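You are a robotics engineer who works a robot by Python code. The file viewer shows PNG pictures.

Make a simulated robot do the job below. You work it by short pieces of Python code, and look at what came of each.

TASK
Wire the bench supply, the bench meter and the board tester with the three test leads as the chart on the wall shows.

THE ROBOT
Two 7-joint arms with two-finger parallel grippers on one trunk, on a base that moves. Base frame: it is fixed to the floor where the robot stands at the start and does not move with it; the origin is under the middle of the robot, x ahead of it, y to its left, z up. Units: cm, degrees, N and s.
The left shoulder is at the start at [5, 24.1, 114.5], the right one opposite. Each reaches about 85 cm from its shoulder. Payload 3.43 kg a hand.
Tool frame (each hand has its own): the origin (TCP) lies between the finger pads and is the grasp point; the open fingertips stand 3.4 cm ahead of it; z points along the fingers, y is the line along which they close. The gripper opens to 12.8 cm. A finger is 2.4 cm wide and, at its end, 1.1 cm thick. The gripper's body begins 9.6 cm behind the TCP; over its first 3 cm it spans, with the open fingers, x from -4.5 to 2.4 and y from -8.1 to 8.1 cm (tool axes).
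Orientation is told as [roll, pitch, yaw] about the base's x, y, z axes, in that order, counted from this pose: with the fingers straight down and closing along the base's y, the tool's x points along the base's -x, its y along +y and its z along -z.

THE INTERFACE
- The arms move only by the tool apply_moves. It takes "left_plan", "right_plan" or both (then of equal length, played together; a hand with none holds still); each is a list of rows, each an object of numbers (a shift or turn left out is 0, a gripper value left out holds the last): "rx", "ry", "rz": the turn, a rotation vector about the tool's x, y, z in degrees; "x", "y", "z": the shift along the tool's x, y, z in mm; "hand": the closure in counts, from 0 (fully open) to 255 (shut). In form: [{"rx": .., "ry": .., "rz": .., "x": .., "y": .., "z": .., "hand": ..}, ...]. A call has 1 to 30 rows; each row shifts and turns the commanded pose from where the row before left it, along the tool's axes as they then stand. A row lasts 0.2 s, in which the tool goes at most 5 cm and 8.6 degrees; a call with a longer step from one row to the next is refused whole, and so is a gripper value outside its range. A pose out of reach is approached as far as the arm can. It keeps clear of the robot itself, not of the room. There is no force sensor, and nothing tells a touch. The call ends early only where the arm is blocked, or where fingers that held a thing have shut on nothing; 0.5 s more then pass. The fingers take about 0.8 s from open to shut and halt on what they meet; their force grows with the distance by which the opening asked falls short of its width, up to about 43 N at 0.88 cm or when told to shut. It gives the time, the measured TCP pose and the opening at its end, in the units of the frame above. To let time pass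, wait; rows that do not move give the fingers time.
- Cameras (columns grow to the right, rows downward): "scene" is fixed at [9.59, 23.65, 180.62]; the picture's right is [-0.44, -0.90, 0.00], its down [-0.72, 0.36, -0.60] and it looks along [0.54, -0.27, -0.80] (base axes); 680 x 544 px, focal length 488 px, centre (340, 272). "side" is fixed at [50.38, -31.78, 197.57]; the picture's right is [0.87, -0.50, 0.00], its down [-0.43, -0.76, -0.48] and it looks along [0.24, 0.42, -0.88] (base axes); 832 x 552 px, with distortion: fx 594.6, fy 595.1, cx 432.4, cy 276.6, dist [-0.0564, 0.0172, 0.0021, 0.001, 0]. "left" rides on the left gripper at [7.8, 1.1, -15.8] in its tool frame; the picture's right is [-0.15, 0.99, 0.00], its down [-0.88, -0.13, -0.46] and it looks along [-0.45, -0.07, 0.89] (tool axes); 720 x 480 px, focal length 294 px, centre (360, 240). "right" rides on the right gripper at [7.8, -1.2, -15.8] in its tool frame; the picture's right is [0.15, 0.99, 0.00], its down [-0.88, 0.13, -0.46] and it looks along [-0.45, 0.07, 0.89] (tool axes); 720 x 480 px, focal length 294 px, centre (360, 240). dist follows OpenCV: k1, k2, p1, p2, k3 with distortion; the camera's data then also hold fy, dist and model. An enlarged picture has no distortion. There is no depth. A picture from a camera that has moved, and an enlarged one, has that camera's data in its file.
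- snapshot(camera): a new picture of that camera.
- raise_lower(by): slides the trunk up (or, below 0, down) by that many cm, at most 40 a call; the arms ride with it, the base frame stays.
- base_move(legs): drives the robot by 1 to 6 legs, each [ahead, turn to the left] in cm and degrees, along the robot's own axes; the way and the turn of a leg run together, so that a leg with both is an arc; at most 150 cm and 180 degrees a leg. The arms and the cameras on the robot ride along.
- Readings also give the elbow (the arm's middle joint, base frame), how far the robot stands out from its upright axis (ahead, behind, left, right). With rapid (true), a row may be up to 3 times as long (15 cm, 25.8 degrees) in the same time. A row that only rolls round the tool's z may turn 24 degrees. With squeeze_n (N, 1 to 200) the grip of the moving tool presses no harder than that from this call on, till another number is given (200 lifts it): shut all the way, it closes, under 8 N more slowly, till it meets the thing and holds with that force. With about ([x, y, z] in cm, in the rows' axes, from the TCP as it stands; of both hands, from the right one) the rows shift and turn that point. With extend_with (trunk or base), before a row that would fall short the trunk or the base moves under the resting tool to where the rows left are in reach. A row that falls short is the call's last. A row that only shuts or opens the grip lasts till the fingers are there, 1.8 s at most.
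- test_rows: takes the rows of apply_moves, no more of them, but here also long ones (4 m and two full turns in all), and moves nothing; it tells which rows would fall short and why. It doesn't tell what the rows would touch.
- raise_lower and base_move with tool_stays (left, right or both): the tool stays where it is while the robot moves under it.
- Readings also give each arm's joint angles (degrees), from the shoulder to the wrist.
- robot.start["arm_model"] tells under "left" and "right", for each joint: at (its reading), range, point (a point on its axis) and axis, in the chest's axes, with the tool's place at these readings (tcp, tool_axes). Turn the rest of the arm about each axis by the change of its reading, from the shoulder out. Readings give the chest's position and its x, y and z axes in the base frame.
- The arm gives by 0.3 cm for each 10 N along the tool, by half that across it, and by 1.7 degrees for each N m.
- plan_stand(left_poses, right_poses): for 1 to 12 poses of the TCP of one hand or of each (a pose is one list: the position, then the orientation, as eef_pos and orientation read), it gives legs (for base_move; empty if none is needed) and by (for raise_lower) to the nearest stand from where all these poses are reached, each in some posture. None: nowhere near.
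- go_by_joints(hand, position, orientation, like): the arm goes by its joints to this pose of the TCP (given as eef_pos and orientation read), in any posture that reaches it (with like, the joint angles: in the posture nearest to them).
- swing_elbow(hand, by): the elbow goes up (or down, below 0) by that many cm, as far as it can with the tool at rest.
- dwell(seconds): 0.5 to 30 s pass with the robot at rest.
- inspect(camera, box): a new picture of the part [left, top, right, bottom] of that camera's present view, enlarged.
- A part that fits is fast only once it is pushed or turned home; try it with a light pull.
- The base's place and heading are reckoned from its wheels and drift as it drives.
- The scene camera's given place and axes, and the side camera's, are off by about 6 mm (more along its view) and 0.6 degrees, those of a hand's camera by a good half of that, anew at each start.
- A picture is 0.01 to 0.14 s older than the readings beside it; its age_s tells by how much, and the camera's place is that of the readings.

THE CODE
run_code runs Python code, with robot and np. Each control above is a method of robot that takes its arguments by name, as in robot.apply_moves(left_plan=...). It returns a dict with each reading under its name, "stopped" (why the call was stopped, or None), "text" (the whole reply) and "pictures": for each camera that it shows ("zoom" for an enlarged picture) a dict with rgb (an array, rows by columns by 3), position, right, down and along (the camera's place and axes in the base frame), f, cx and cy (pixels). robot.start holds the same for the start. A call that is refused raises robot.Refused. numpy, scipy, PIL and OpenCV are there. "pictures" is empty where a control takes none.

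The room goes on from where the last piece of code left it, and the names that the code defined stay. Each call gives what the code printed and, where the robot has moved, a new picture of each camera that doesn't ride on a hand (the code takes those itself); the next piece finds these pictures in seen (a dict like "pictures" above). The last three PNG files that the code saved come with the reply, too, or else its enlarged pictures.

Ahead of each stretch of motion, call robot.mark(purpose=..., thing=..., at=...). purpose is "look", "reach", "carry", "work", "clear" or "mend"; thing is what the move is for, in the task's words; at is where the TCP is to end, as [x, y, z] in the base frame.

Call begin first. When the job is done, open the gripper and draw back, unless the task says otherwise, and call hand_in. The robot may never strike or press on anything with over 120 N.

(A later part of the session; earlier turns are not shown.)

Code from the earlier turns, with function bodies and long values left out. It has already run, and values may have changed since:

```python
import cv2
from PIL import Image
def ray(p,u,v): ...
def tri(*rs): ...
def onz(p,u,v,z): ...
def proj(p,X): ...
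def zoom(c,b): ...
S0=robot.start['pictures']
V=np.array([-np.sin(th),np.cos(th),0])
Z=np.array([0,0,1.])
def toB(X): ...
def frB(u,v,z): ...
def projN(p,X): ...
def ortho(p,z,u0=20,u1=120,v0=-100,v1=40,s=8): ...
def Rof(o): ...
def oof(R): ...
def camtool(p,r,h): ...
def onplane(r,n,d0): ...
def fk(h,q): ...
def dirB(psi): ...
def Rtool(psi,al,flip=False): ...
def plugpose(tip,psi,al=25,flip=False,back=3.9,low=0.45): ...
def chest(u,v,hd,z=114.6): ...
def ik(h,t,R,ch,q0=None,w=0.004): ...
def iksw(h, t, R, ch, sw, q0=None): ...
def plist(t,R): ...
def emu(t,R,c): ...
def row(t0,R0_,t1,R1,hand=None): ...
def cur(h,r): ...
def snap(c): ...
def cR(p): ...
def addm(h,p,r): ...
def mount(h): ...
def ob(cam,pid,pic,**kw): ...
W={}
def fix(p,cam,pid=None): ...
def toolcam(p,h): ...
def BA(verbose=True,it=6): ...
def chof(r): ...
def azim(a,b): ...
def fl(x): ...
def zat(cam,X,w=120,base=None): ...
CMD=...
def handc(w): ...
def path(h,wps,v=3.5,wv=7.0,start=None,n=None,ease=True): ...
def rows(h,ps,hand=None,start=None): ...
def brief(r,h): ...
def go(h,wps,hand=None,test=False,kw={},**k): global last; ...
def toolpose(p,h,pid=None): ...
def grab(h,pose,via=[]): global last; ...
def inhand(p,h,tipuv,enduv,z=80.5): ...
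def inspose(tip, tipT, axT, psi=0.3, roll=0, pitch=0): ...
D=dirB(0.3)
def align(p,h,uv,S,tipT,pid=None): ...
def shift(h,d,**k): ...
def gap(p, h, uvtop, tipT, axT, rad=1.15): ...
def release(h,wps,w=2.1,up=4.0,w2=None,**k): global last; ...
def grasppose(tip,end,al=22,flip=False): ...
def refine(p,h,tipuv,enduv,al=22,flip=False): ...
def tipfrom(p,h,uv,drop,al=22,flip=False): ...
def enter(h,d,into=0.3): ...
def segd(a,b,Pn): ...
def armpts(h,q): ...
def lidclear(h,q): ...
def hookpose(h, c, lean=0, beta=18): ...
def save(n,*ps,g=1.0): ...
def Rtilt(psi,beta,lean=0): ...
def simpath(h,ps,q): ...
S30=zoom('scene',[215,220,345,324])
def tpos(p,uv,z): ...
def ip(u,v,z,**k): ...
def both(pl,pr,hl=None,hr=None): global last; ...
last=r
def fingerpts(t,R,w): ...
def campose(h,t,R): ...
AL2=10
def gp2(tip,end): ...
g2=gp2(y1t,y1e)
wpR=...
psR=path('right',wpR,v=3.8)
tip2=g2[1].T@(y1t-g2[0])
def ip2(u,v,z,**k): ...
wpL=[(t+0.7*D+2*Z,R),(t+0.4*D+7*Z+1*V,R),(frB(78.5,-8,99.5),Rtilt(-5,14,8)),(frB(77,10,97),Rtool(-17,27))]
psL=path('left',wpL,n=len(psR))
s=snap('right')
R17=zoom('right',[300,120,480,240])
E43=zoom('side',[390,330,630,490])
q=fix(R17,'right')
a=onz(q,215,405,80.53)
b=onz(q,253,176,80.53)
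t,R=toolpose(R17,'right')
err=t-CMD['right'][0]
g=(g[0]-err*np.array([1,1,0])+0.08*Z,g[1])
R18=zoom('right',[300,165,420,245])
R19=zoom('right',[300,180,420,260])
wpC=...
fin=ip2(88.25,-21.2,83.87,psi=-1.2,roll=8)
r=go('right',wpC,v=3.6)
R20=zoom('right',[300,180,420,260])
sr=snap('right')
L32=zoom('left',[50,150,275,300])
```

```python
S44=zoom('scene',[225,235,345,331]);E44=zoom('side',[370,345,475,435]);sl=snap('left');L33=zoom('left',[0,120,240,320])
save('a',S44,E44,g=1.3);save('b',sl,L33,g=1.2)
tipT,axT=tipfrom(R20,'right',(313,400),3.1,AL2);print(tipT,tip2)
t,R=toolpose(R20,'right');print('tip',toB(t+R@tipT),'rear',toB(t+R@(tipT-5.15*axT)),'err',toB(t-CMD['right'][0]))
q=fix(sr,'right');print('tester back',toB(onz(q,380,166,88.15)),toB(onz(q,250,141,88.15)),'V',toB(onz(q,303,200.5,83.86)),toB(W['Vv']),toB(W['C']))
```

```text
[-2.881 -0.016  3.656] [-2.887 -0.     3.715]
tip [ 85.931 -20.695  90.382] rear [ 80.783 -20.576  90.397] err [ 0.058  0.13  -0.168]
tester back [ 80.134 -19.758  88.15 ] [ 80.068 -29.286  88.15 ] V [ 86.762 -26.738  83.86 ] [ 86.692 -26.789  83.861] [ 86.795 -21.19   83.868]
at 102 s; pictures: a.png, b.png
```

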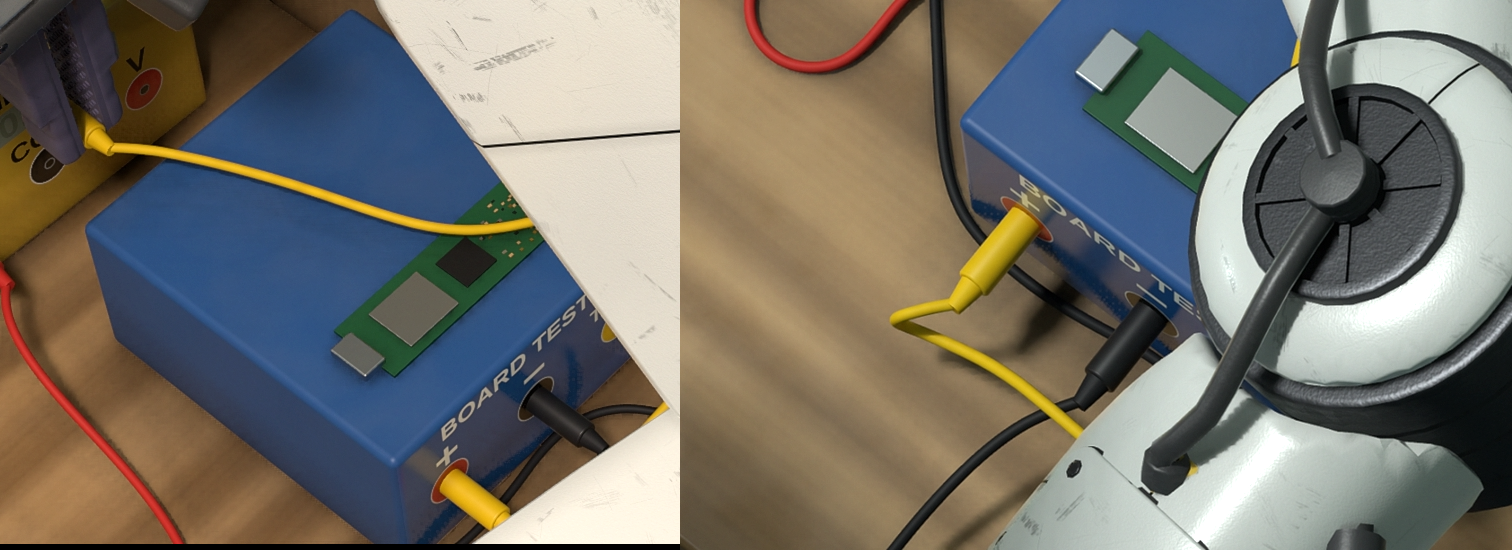

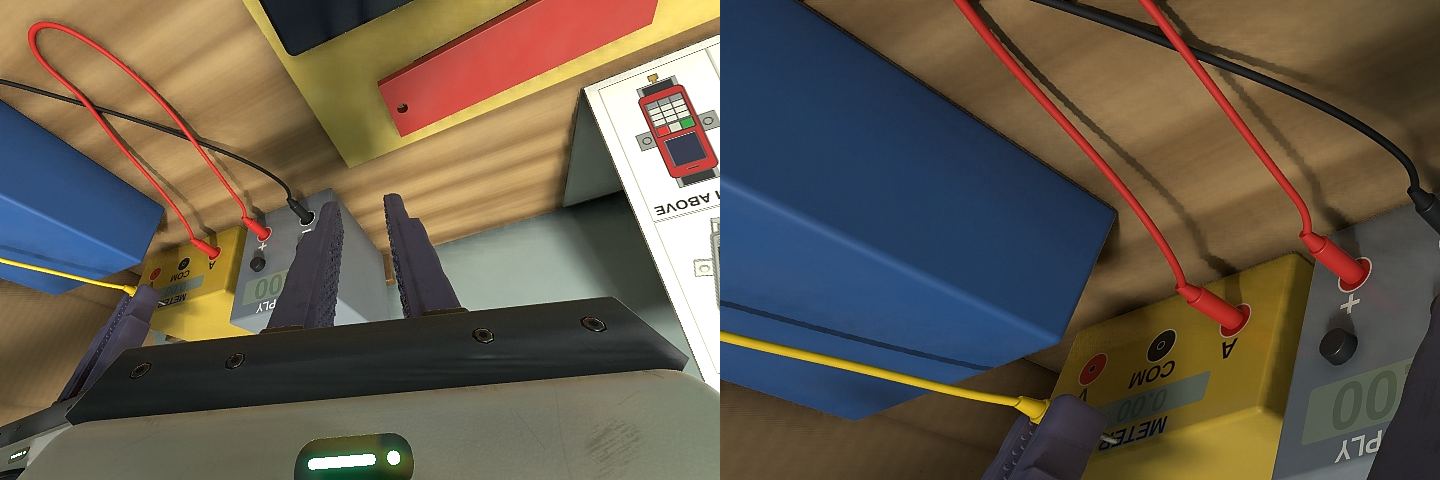

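```python
def ip3(u,v,z): return inspose(frB(u,v,z),tipT,axT,psi=-1.2,roll=8)
r=go('right',[ip3(86.2,-21.2,89),ip3(86.25,-21.27,86.0)],v=1.1,ease=False)
R21=zoom('right',[300,180,420,260]);L34=zoom('left',[115,220,235,300])
d=np.abs(R21['rgb'][130:410,300:380].astype(float)-R20['rgb'][130:410,300:380]).mean()
save('a',R21,L34,g=1.3)
```

```text
right t 103.4 stop None pos [ 82.753 -20.921  88.98 ] err [-0.035 -0.171 -0.088] rot err [ 0.179  0.2   -0.023] w 1.05 q [100.4, -2.7, -113.6, 60.9, -81.8, 74.7, -128.8] elbow [ 58.024 -37.662 119.08 ] chest z 114.45
at 103 s; pictures: scene, side, a.png
```

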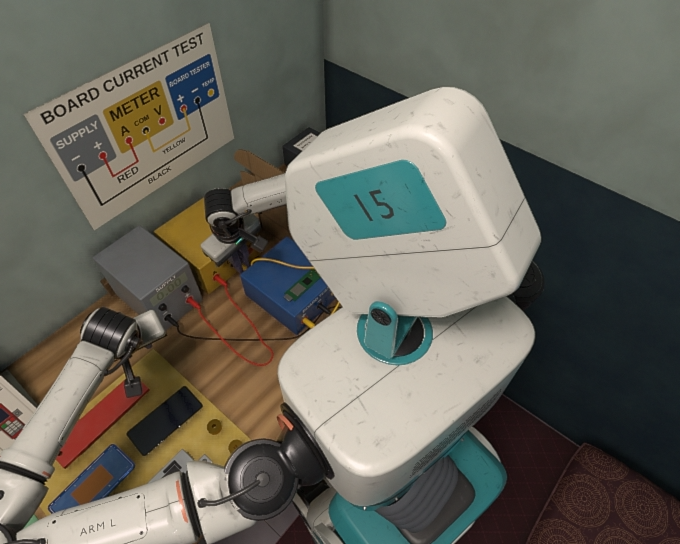

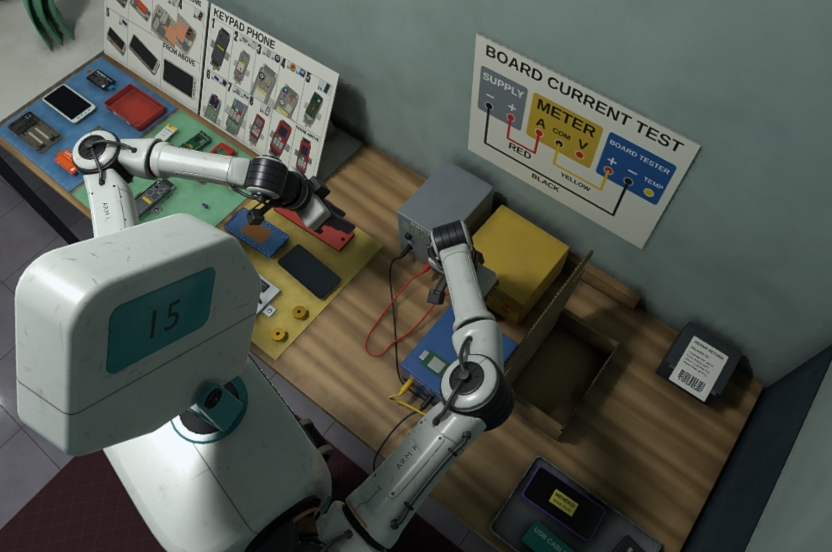

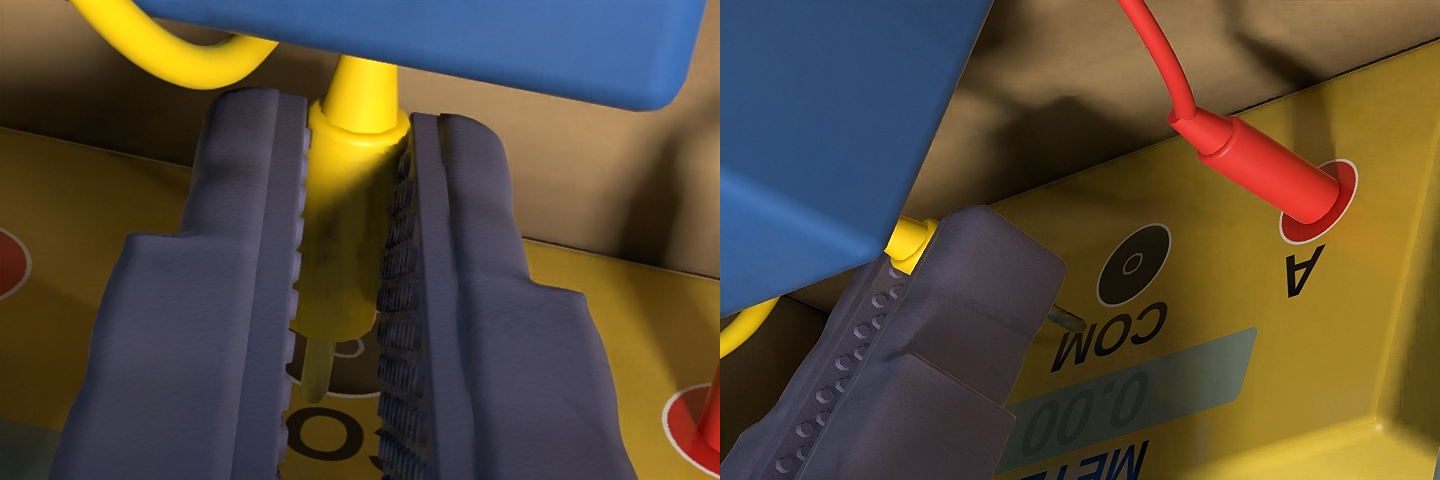

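```python
def stereo(pr,pl,tr_,tl_,sr_,sl_):
    a,e1=tri(ray(fix(pr,'right'),*tr_),ray(fix(pl,'left'),*tl_));b,e2=tri(ray(fix(pr,'right'),*sr_),ray(fix(pl,'left'),*sl_))
    print('tip',toB(a),e1,'socket',toB(b),e2,'delta',toB(b-a));return b-a
d=stereo(R21,L34,(313,400),(364,327),(340,343),(412,264))
dl=align(R21,'right',(340,343),W['C'],tipT)
r=go('right',[(CMD['right'][0]+Z*(-2.02)+V*float(np.clip(dl@V,-.15,.15)),CMD['right'][1])],v=0.8,ease=False)
R22=zoom('right',[322,225,382,265]);L35=zoom('left',[150,240,210,280]);R22b=zoom('right',[255,190,480,340])
save('a',R22,L35,g=1.7);save('b',R22b,g=1.3)
```

```text
tip [ 86.375 -21.251  85.814] [0.01, 0.01] socket [ 86.908 -21.196  83.843] [0.05, 0.05] delta [ 0.533  0.055 -1.971]
tip [ 86.286 -21.241  85.905] socket [ 86.795 -21.192  83.918] delta [ 0.509  0.049 -1.987] tool-cmd [ 0.048  0.041 -0.085]
right t 104.5 stop None pos [ 82.798 -20.604  86.96 ] err [ 0.01   0.097 -0.088] rot err [ 0.279  0.2   -0.023] w 1.05 q [98.3, -3.2, -114.5, 60.4, -83.0, 73.1, -128.2] elbow [ 57.889 -37.649 118.15 ] chest z 114.46
at 105 s; pictures: scene, side, a.png, b.png
```

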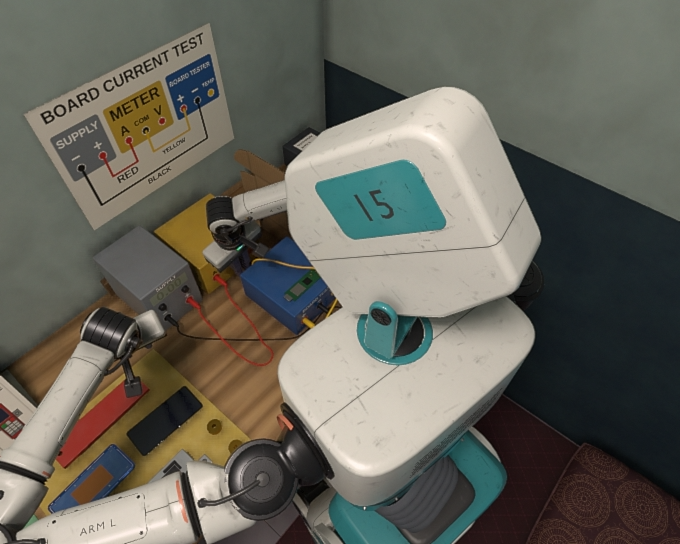

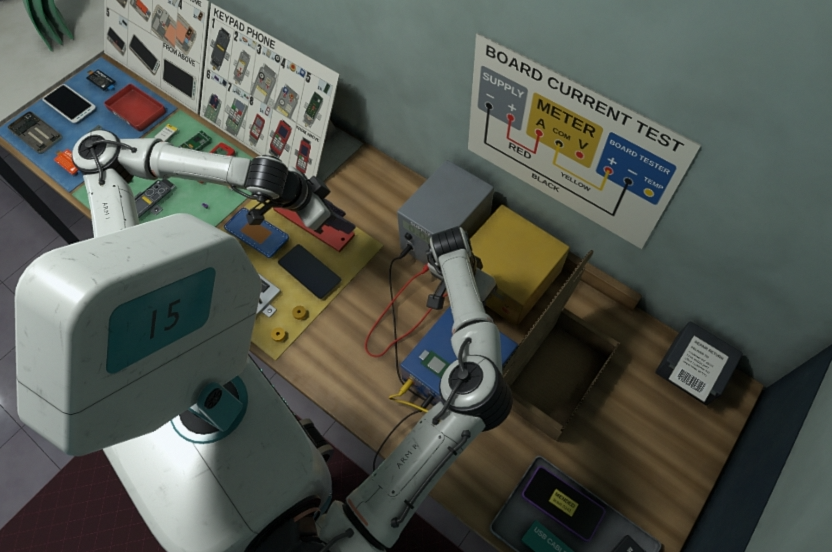

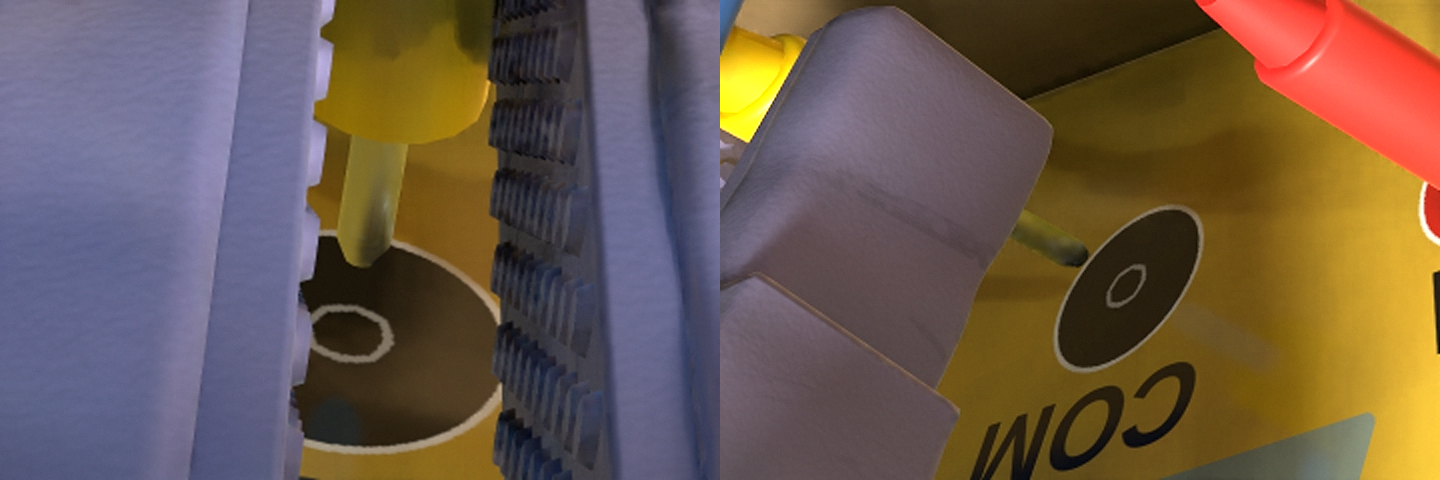

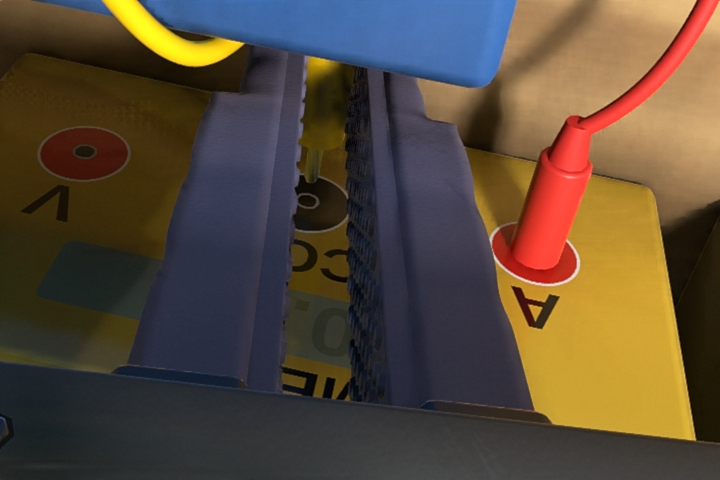

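```python
d=stereo(R22,L35,(362,259),(365,258),(350,333),(406,286))
D0=D;D=dirB(-1.2)
assert np.linalg.norm(d-D*(d@D))<0.25
robot.mark(purpose='work',thing='yellow test lead into meter COM',at=fl(fin[0]))
r=enter('right',d+0.05*D)
R23=zoom('right',[322,225,382,265]);L36=zoom('left',[150,240,210,280])
save('a',R23,L36,g=1.7)
```

```text
tip [ 86.219 -21.032  83.846] [0.07, 0.07] socket [ 86.792 -21.036  83.911] [0.08, 0.08] delta [ 0.573 -0.004  0.065]
right t 105.5 stop None pos [ 83.537 -20.726  87.17 ] err [-0.174 -0.014  0.058] rot err [0.196 0.511 0.032] w 1.05 q [97.7, -4.3, -114.2, 57.0, -82.5, 73.7, -130.4] elbow [ 58.085 -36.626 117.8  ] chest z 114.45
at 106 s; pictures: scene, side, a.png
```

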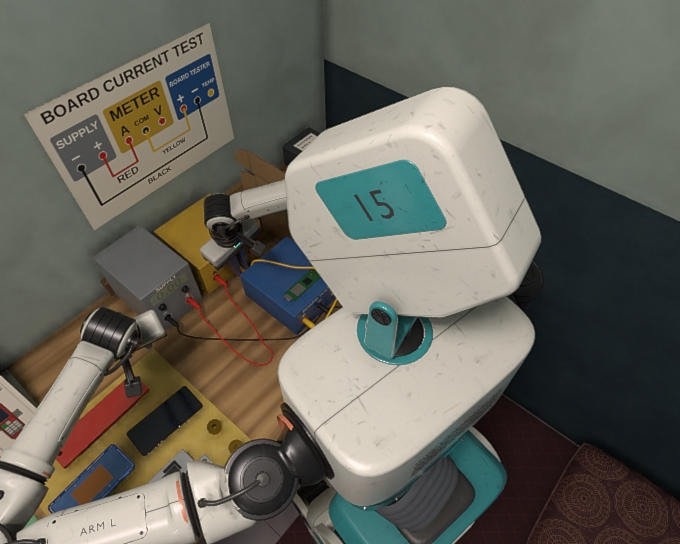

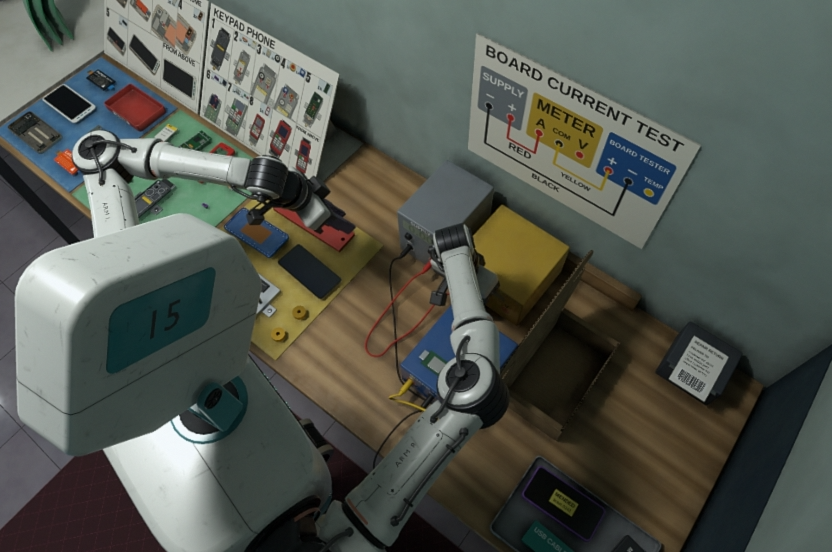

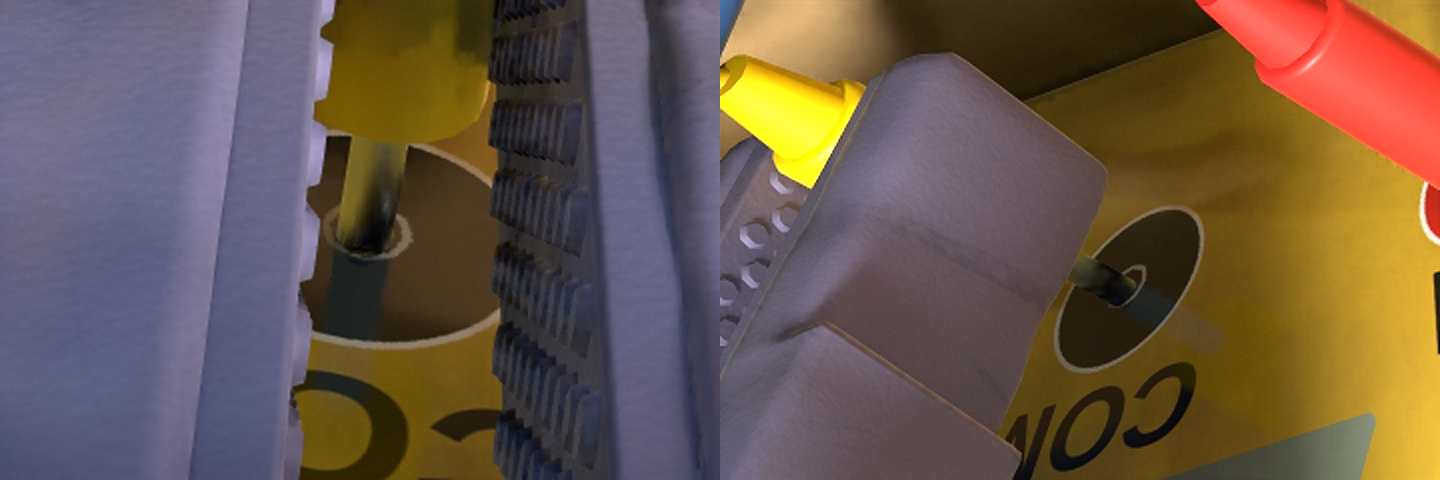

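```python
t,R=CMD['right']
r=go('right',[(t+0.3*D-0.05*Z+0.02*V,R),(t+2.0*D-0.05*Z+0.02*V,R)],v=0.4,ease=False)
R24=zoom('right',[322,215,382,255]);L37=zoom('left',[150,240,210,280])
save('a',R24,L37,g=1.7);print(toB(toolpose(R24,'right')[0]-CMD['right'][0]))
```

```text
right t 107.0 stop None pos [ 84.95  -20.738  87.14 ] err [-0.76  -0.004  0.078] rot err [ 0.211  1.614 -0.028] w 1.05 q [95.4, -7.8, -113.5, 47.5, -81.2, 75.9, -136.2] elbow [ 58.238 -34.871 116.5  ] chest z 114.58
[-0.795  0.146 -0.078]
at 107 s; pictures: scene, side, a.png
```

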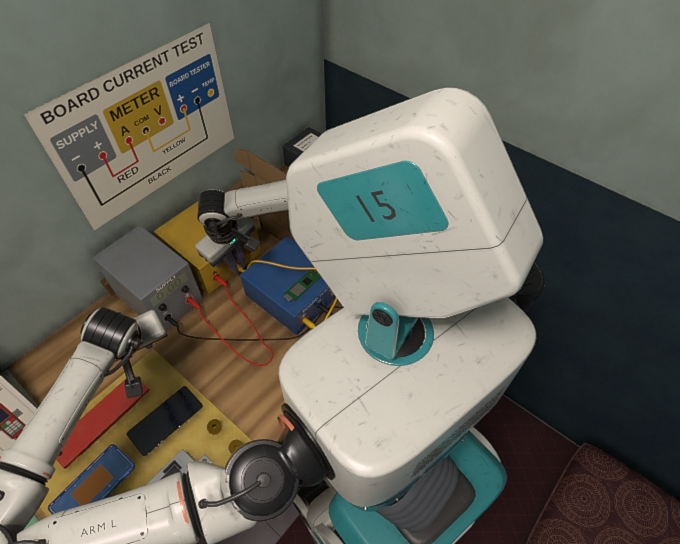

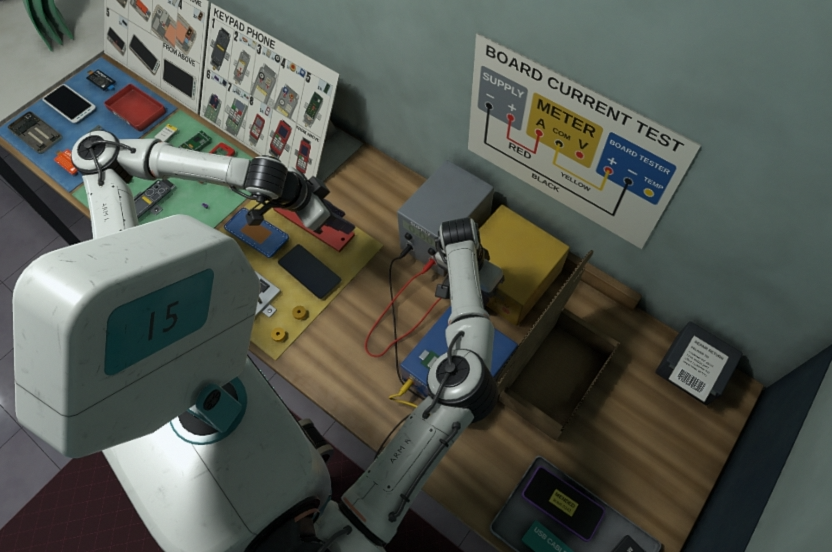

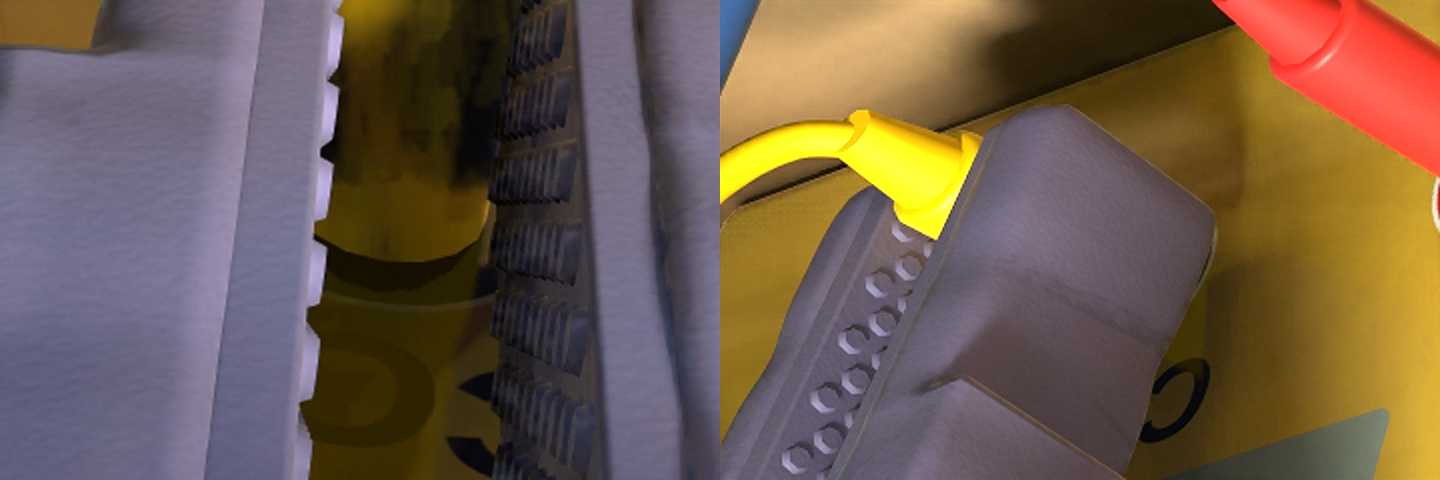

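```python
r=shift('right',-1.0*D,v=0.5,ease=False)
R25=zoom('right',[322,215,382,255]);L38=zoom('left',[115,220,235,300])
save('a',R24,R25,g=2.5);save('b',L38,snap('right'),g=1.3);print(toB(toolpose(R25,'right')[0]-CMD['right'][0]))
```

```text
right t 107.7 stop None pos [ 84.711 -20.768  87.1  ] err [-0.    -0.055  0.038] rot err [ 0.179  0.299 -0.037] w 1.05 q [96.4, -6.1, -113.9, 52.0, -82.4, 74.1, -133.3] elbow [ 58.092 -35.904 117.15 ] chest z 114.49
[ 0.077  0.111 -0.012]
at 108 s; pictures: scene, side, a.png, b.png
```

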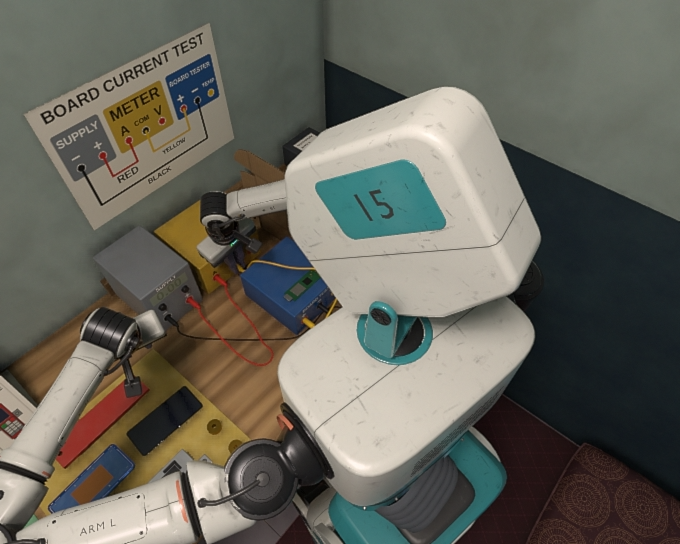

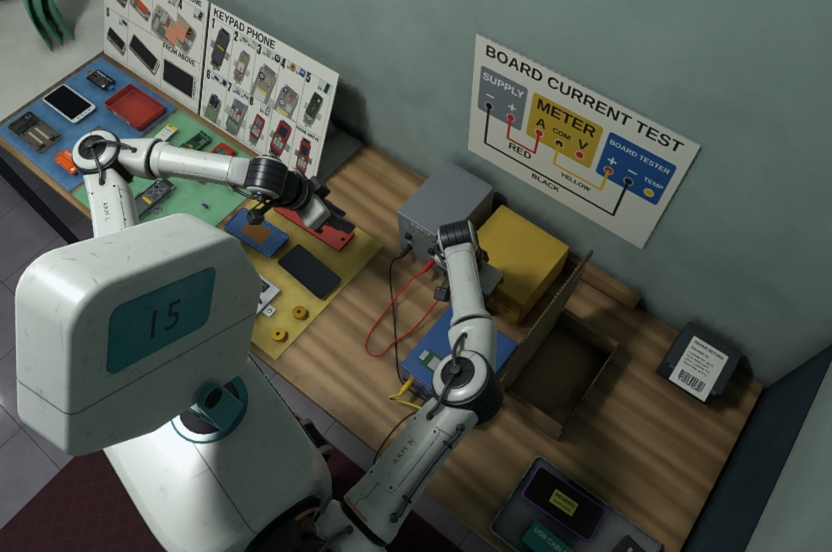

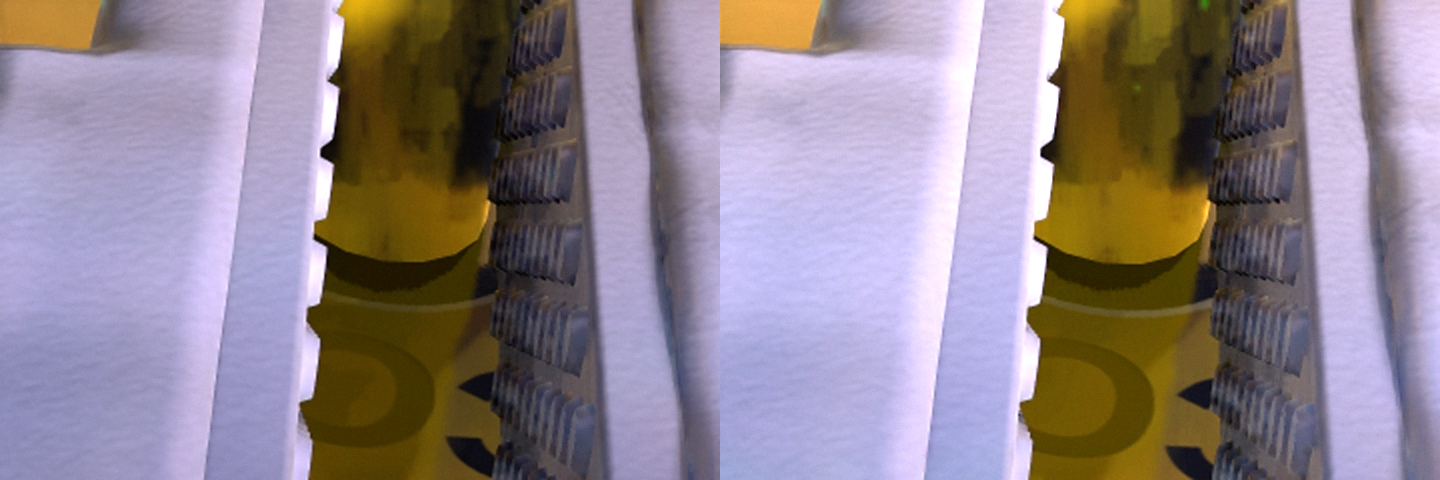

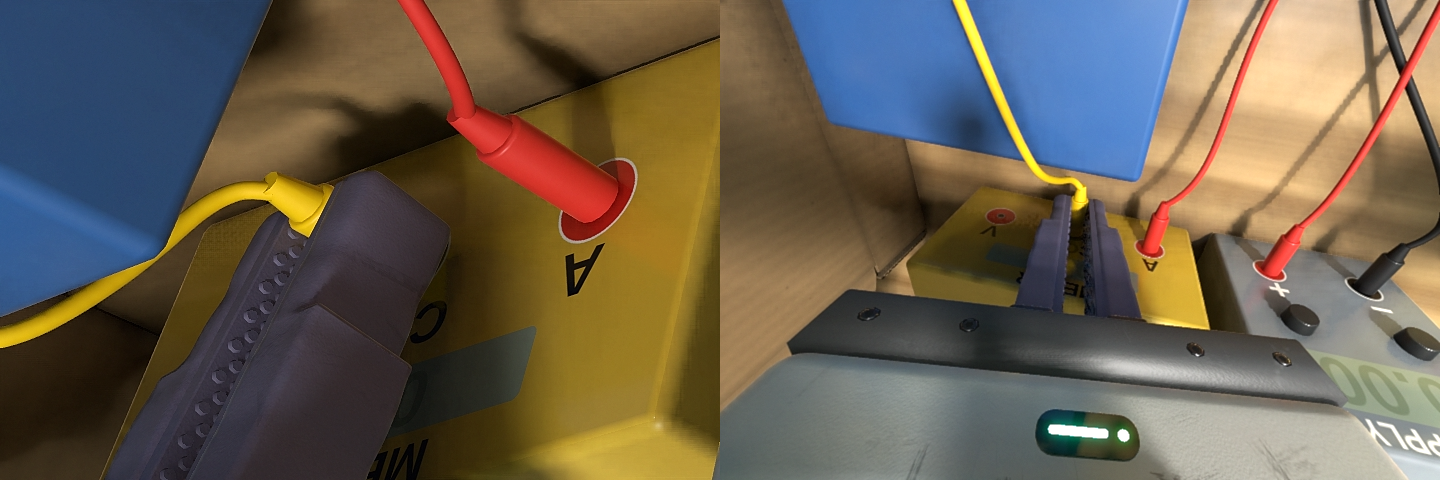

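```python
D=D0;CH=chof(last);t,R=CMD['right']
wpR=[(t+3*Z-0.2*D+0.3*V,R),(t+9*Z-1.0*D+1.0*V,R),(frB(74,-20,105),Rtilt(-3,10,6)),(frB(62,-21,108),Rtilt(-5,10,3))]
psR=path('right',wpR,v=3.3)
psL=path('left',[(frB(72,14,106),Rtool(-12,16))],n=len(psR))
simpath('right',psR[::2],last['right_joint angles'])
tr=robot.test_rows(left_plan=rows('left',psL,{5:12.8}),right_plan=rows('right',psR,{6:12.8}))['text'];print(tr);assert 'every row' in tr
robot.mark(purpose='clear',thing='yellow test lead',at=fl(wpR[-1][0]))
r=robot.apply_moves(right_plan=[{'hand':handc(2.3)}]);print(r['right_gripper_width'],r['stopped'])
r=both(psL,psR,{5:12.8},{6:12.8})
F1=zoom('scene',[150,235,270,331]);F2=zoom('side',[360,230,560,450]);F3=snap('right');F4=snap('left')
save('a',F1,F2,g=1.3);save('b',F3,F4)
```

```text
[ 84.6 -20.5  88.9] [  99.   -5. -113.   54.  -82.   75. -133.] 0.0 [ 58.  -36.1 118.3] [ 80.6 -17.2 111.9] 13.1 [ 8.7  6.9 12.3  9.2 14.3]
[ 83.9 -19.8  95.2] [ 105.   -5. -110.   55.  -79.   81. -133.] 0.0 [ 57.4 -36.1 121.7] [ 79.9 -16.4 118.2] 11.2 [11.8 10.8 12.2  8.3 14.8]
[ 81.  -19.8 100.3] [ 111.   -0. -107.   65.  -76.   84. -128.] 0.0 [ 56.1 -38.4 125.2] [ 76.9 -16.8 123.4] 10.3 [15.6 14.3 12.2  9.2 16.1]
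[ 75.5 -19.9 104.3] [ 118.    7. -104.   80.  -73.   86. -118.] 0.0 [ 53.9 -41.8 128.6] [ 71.4 -17.4 127.4] 9.7 [20.2 18.1 12.9 10.8 18.6]
[ 69.9 -20.3 106.5] [ 123.   13. -101.   94.  -69.   86. -110.] 0.0 [ 51.7 -44.8 130.8] [ 65.8 -18.3 129.7] 9.1 [23.6 20.9 13.6 12.2 20.9]
[ 63.7 -20.8 107.9] [ 127.   19.  -98.  107.  -66.   86. -101.] 0.0 [ 49.1 -47.6 132.3] [ 59.6 -19.5 131.1] 9.0 [26.5 23.6 14.9 14.4 23.9]
every row is in reach
2.34 None
left t 111.6 stop None pos [ 72.108  13.925 106.24 ] err [ 0.108 -0.075  0.24 ] rot err [ 0.083 -0.1    0.288] w 12.77 q [122.8, 75.2, -96.4, 123.1, -81.0, 95.6, -132.8] elbow [ 50.708  39.74  119.28 ] chest z 114.47
right t 111.6 stop None pos [ 61.949 -20.974 108.21 ] err [-0.051  0.026  0.21 ] rot err [0.167 0.138 0.115] w 12.8 q [128.5, 20.5, -97.1, 110.3, -64.3, 85.2, -99.2] elbow [ 48.667 -48.441 132.56 ] chest z 114.47
at 112 s; pictures: scene, side, a.png, b.png
```

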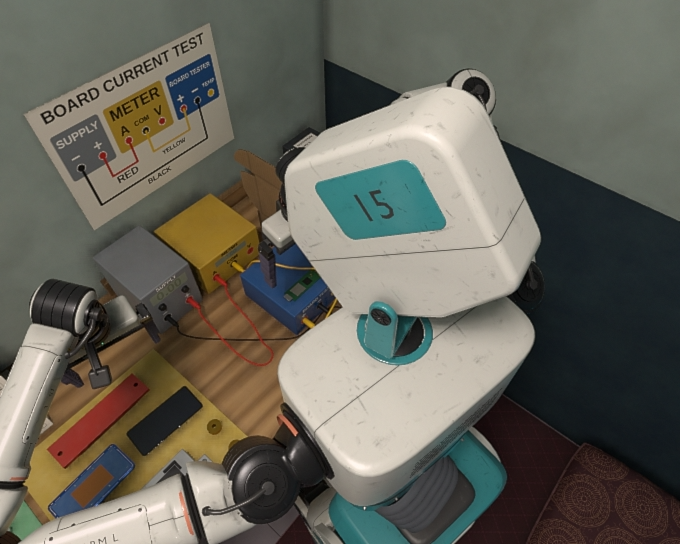

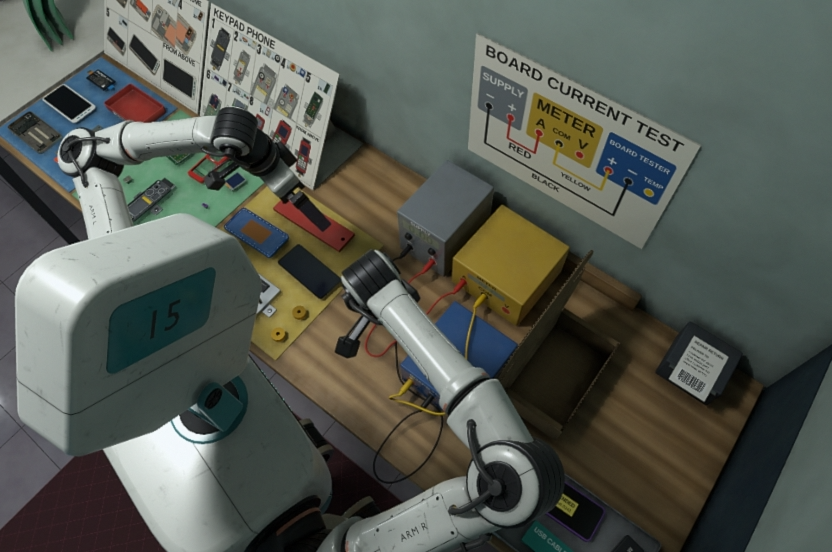

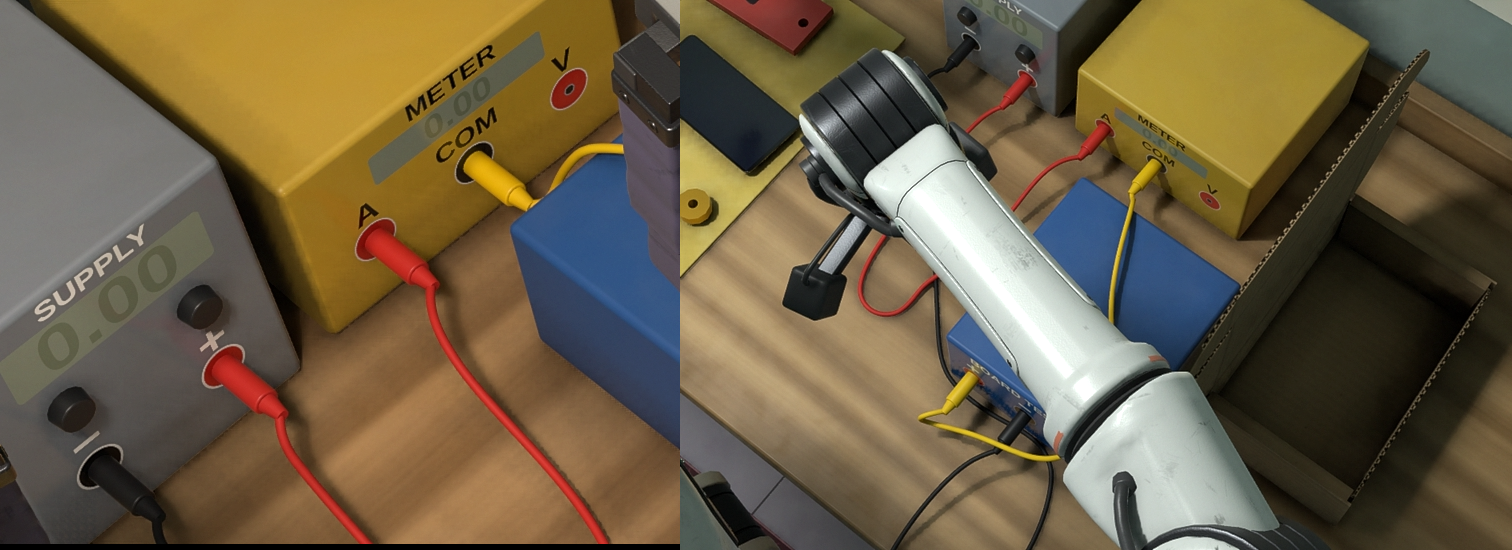

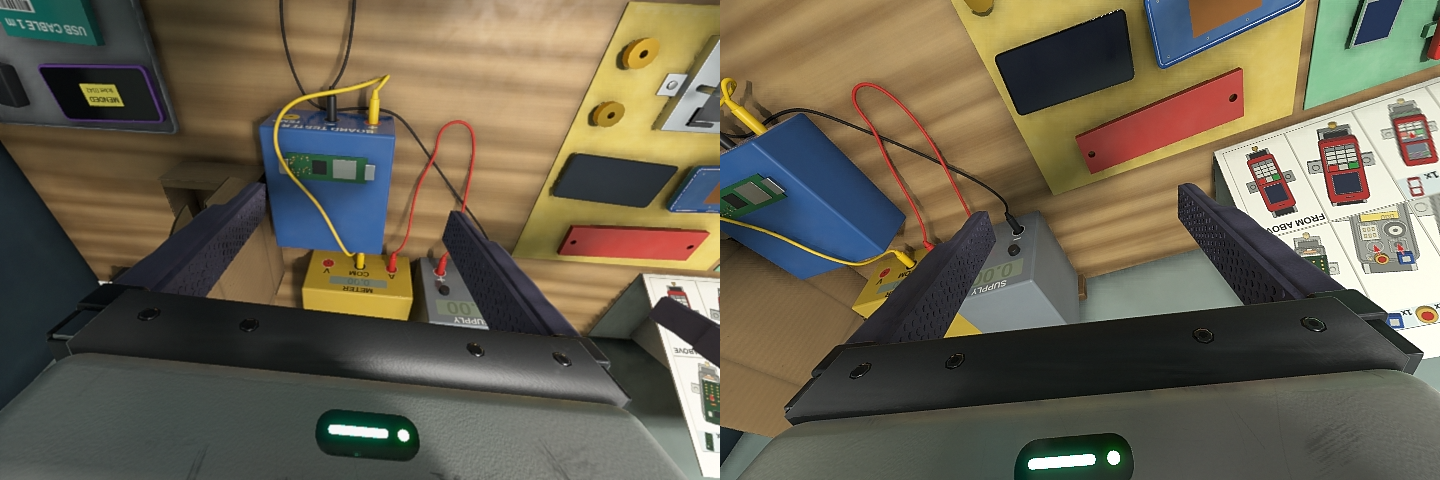

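```python
G1=zoom('right',[290,70,410,150]);G2=zoom('right',[320,230,410,290]);G3=zoom('side',[445,270,520,320]);G4=zoom('scene',[155,285,215,333])
save('a',G1,G2,g=1.3);save('b',G3,G4,g=1.4)
s=snap('side');df=np.abs(cv2.GaussianBlur(s['rgb'],(3,3),0).astype(float)-cv2.GaussianBlur(S0['side']['rgb'],(3,3),0)).max(2)
Image.fromarray(np.clip(df*4,0,255).astype('u1')).save('c.png')
print(toB(onz(fix(F1,'scene'),512,227,88.2)),tpos(S30,(66,235),88.2))
```

```text
[ 80.04  -18.156  88.2  ] [ 84.572 -18.24   88.2  ]
at 112 s; pictures: a.png, b.png, c.png
```

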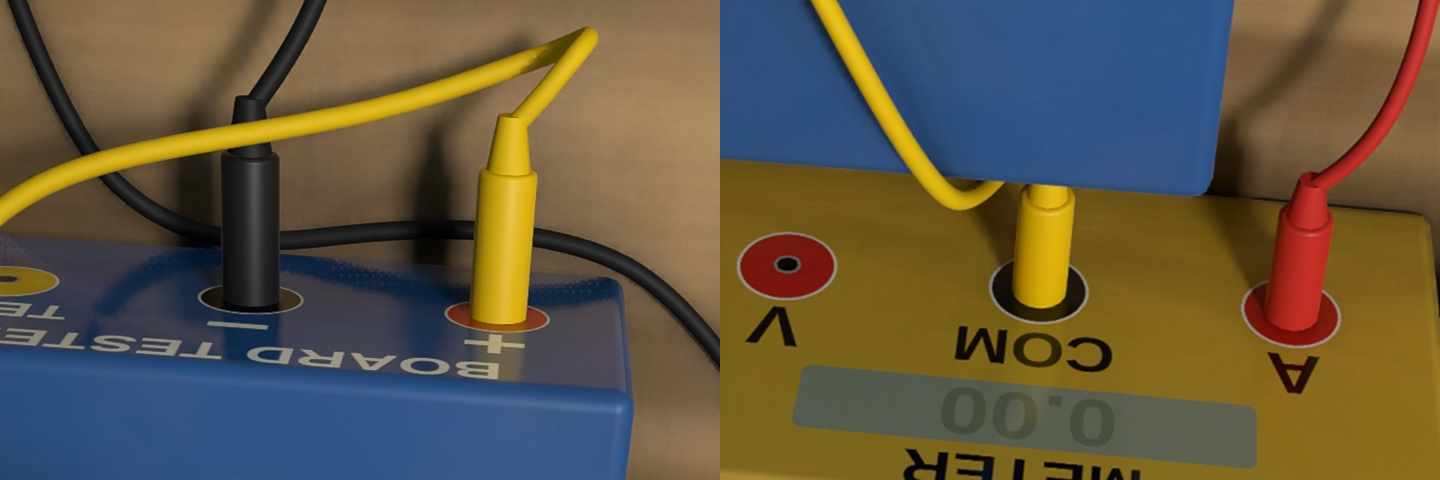

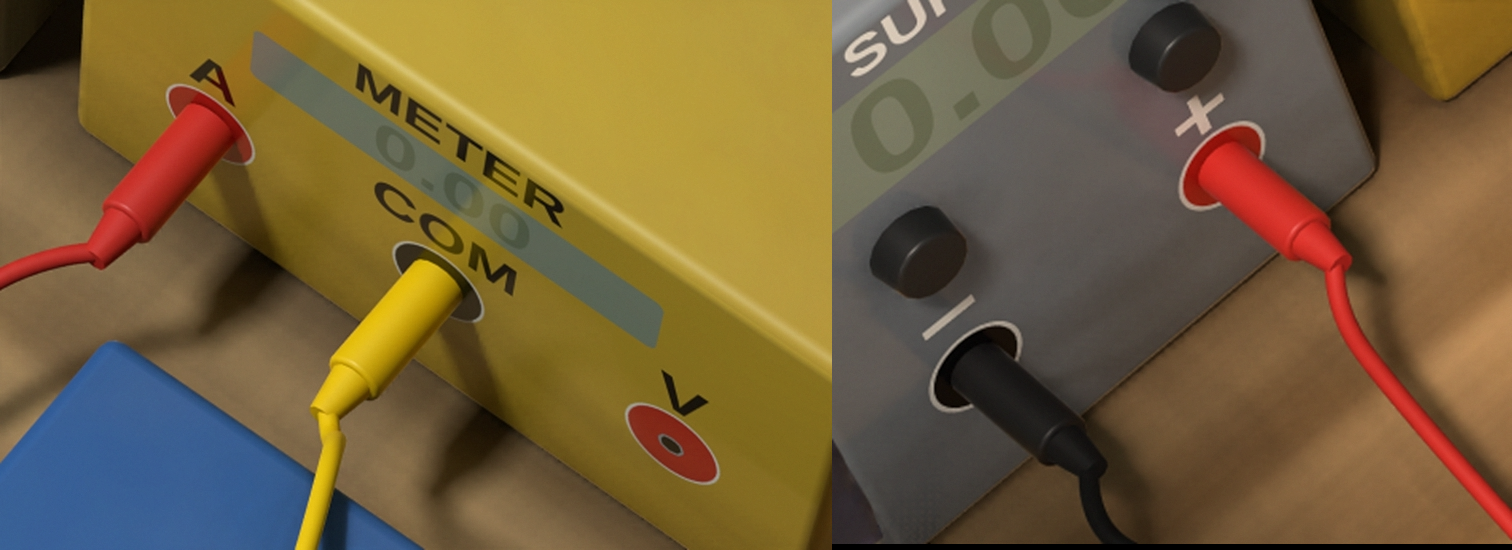

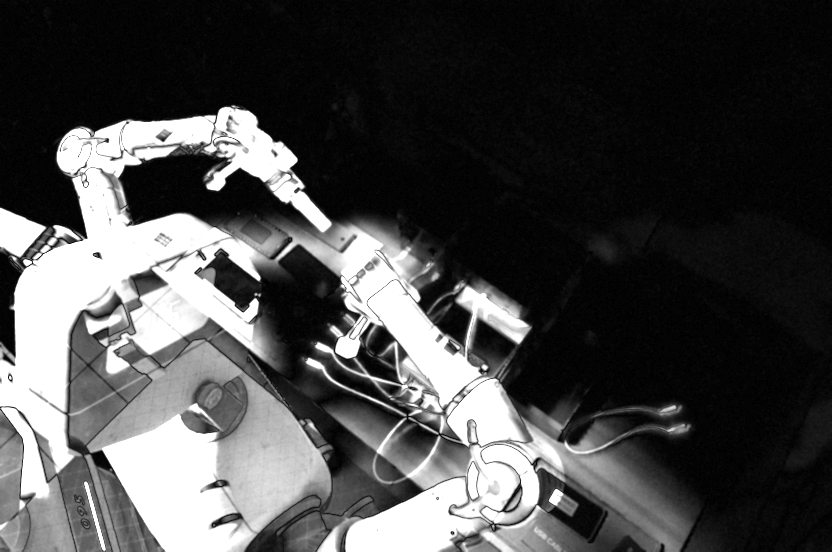

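Request:
hand_in()

```text
Handed in.
```

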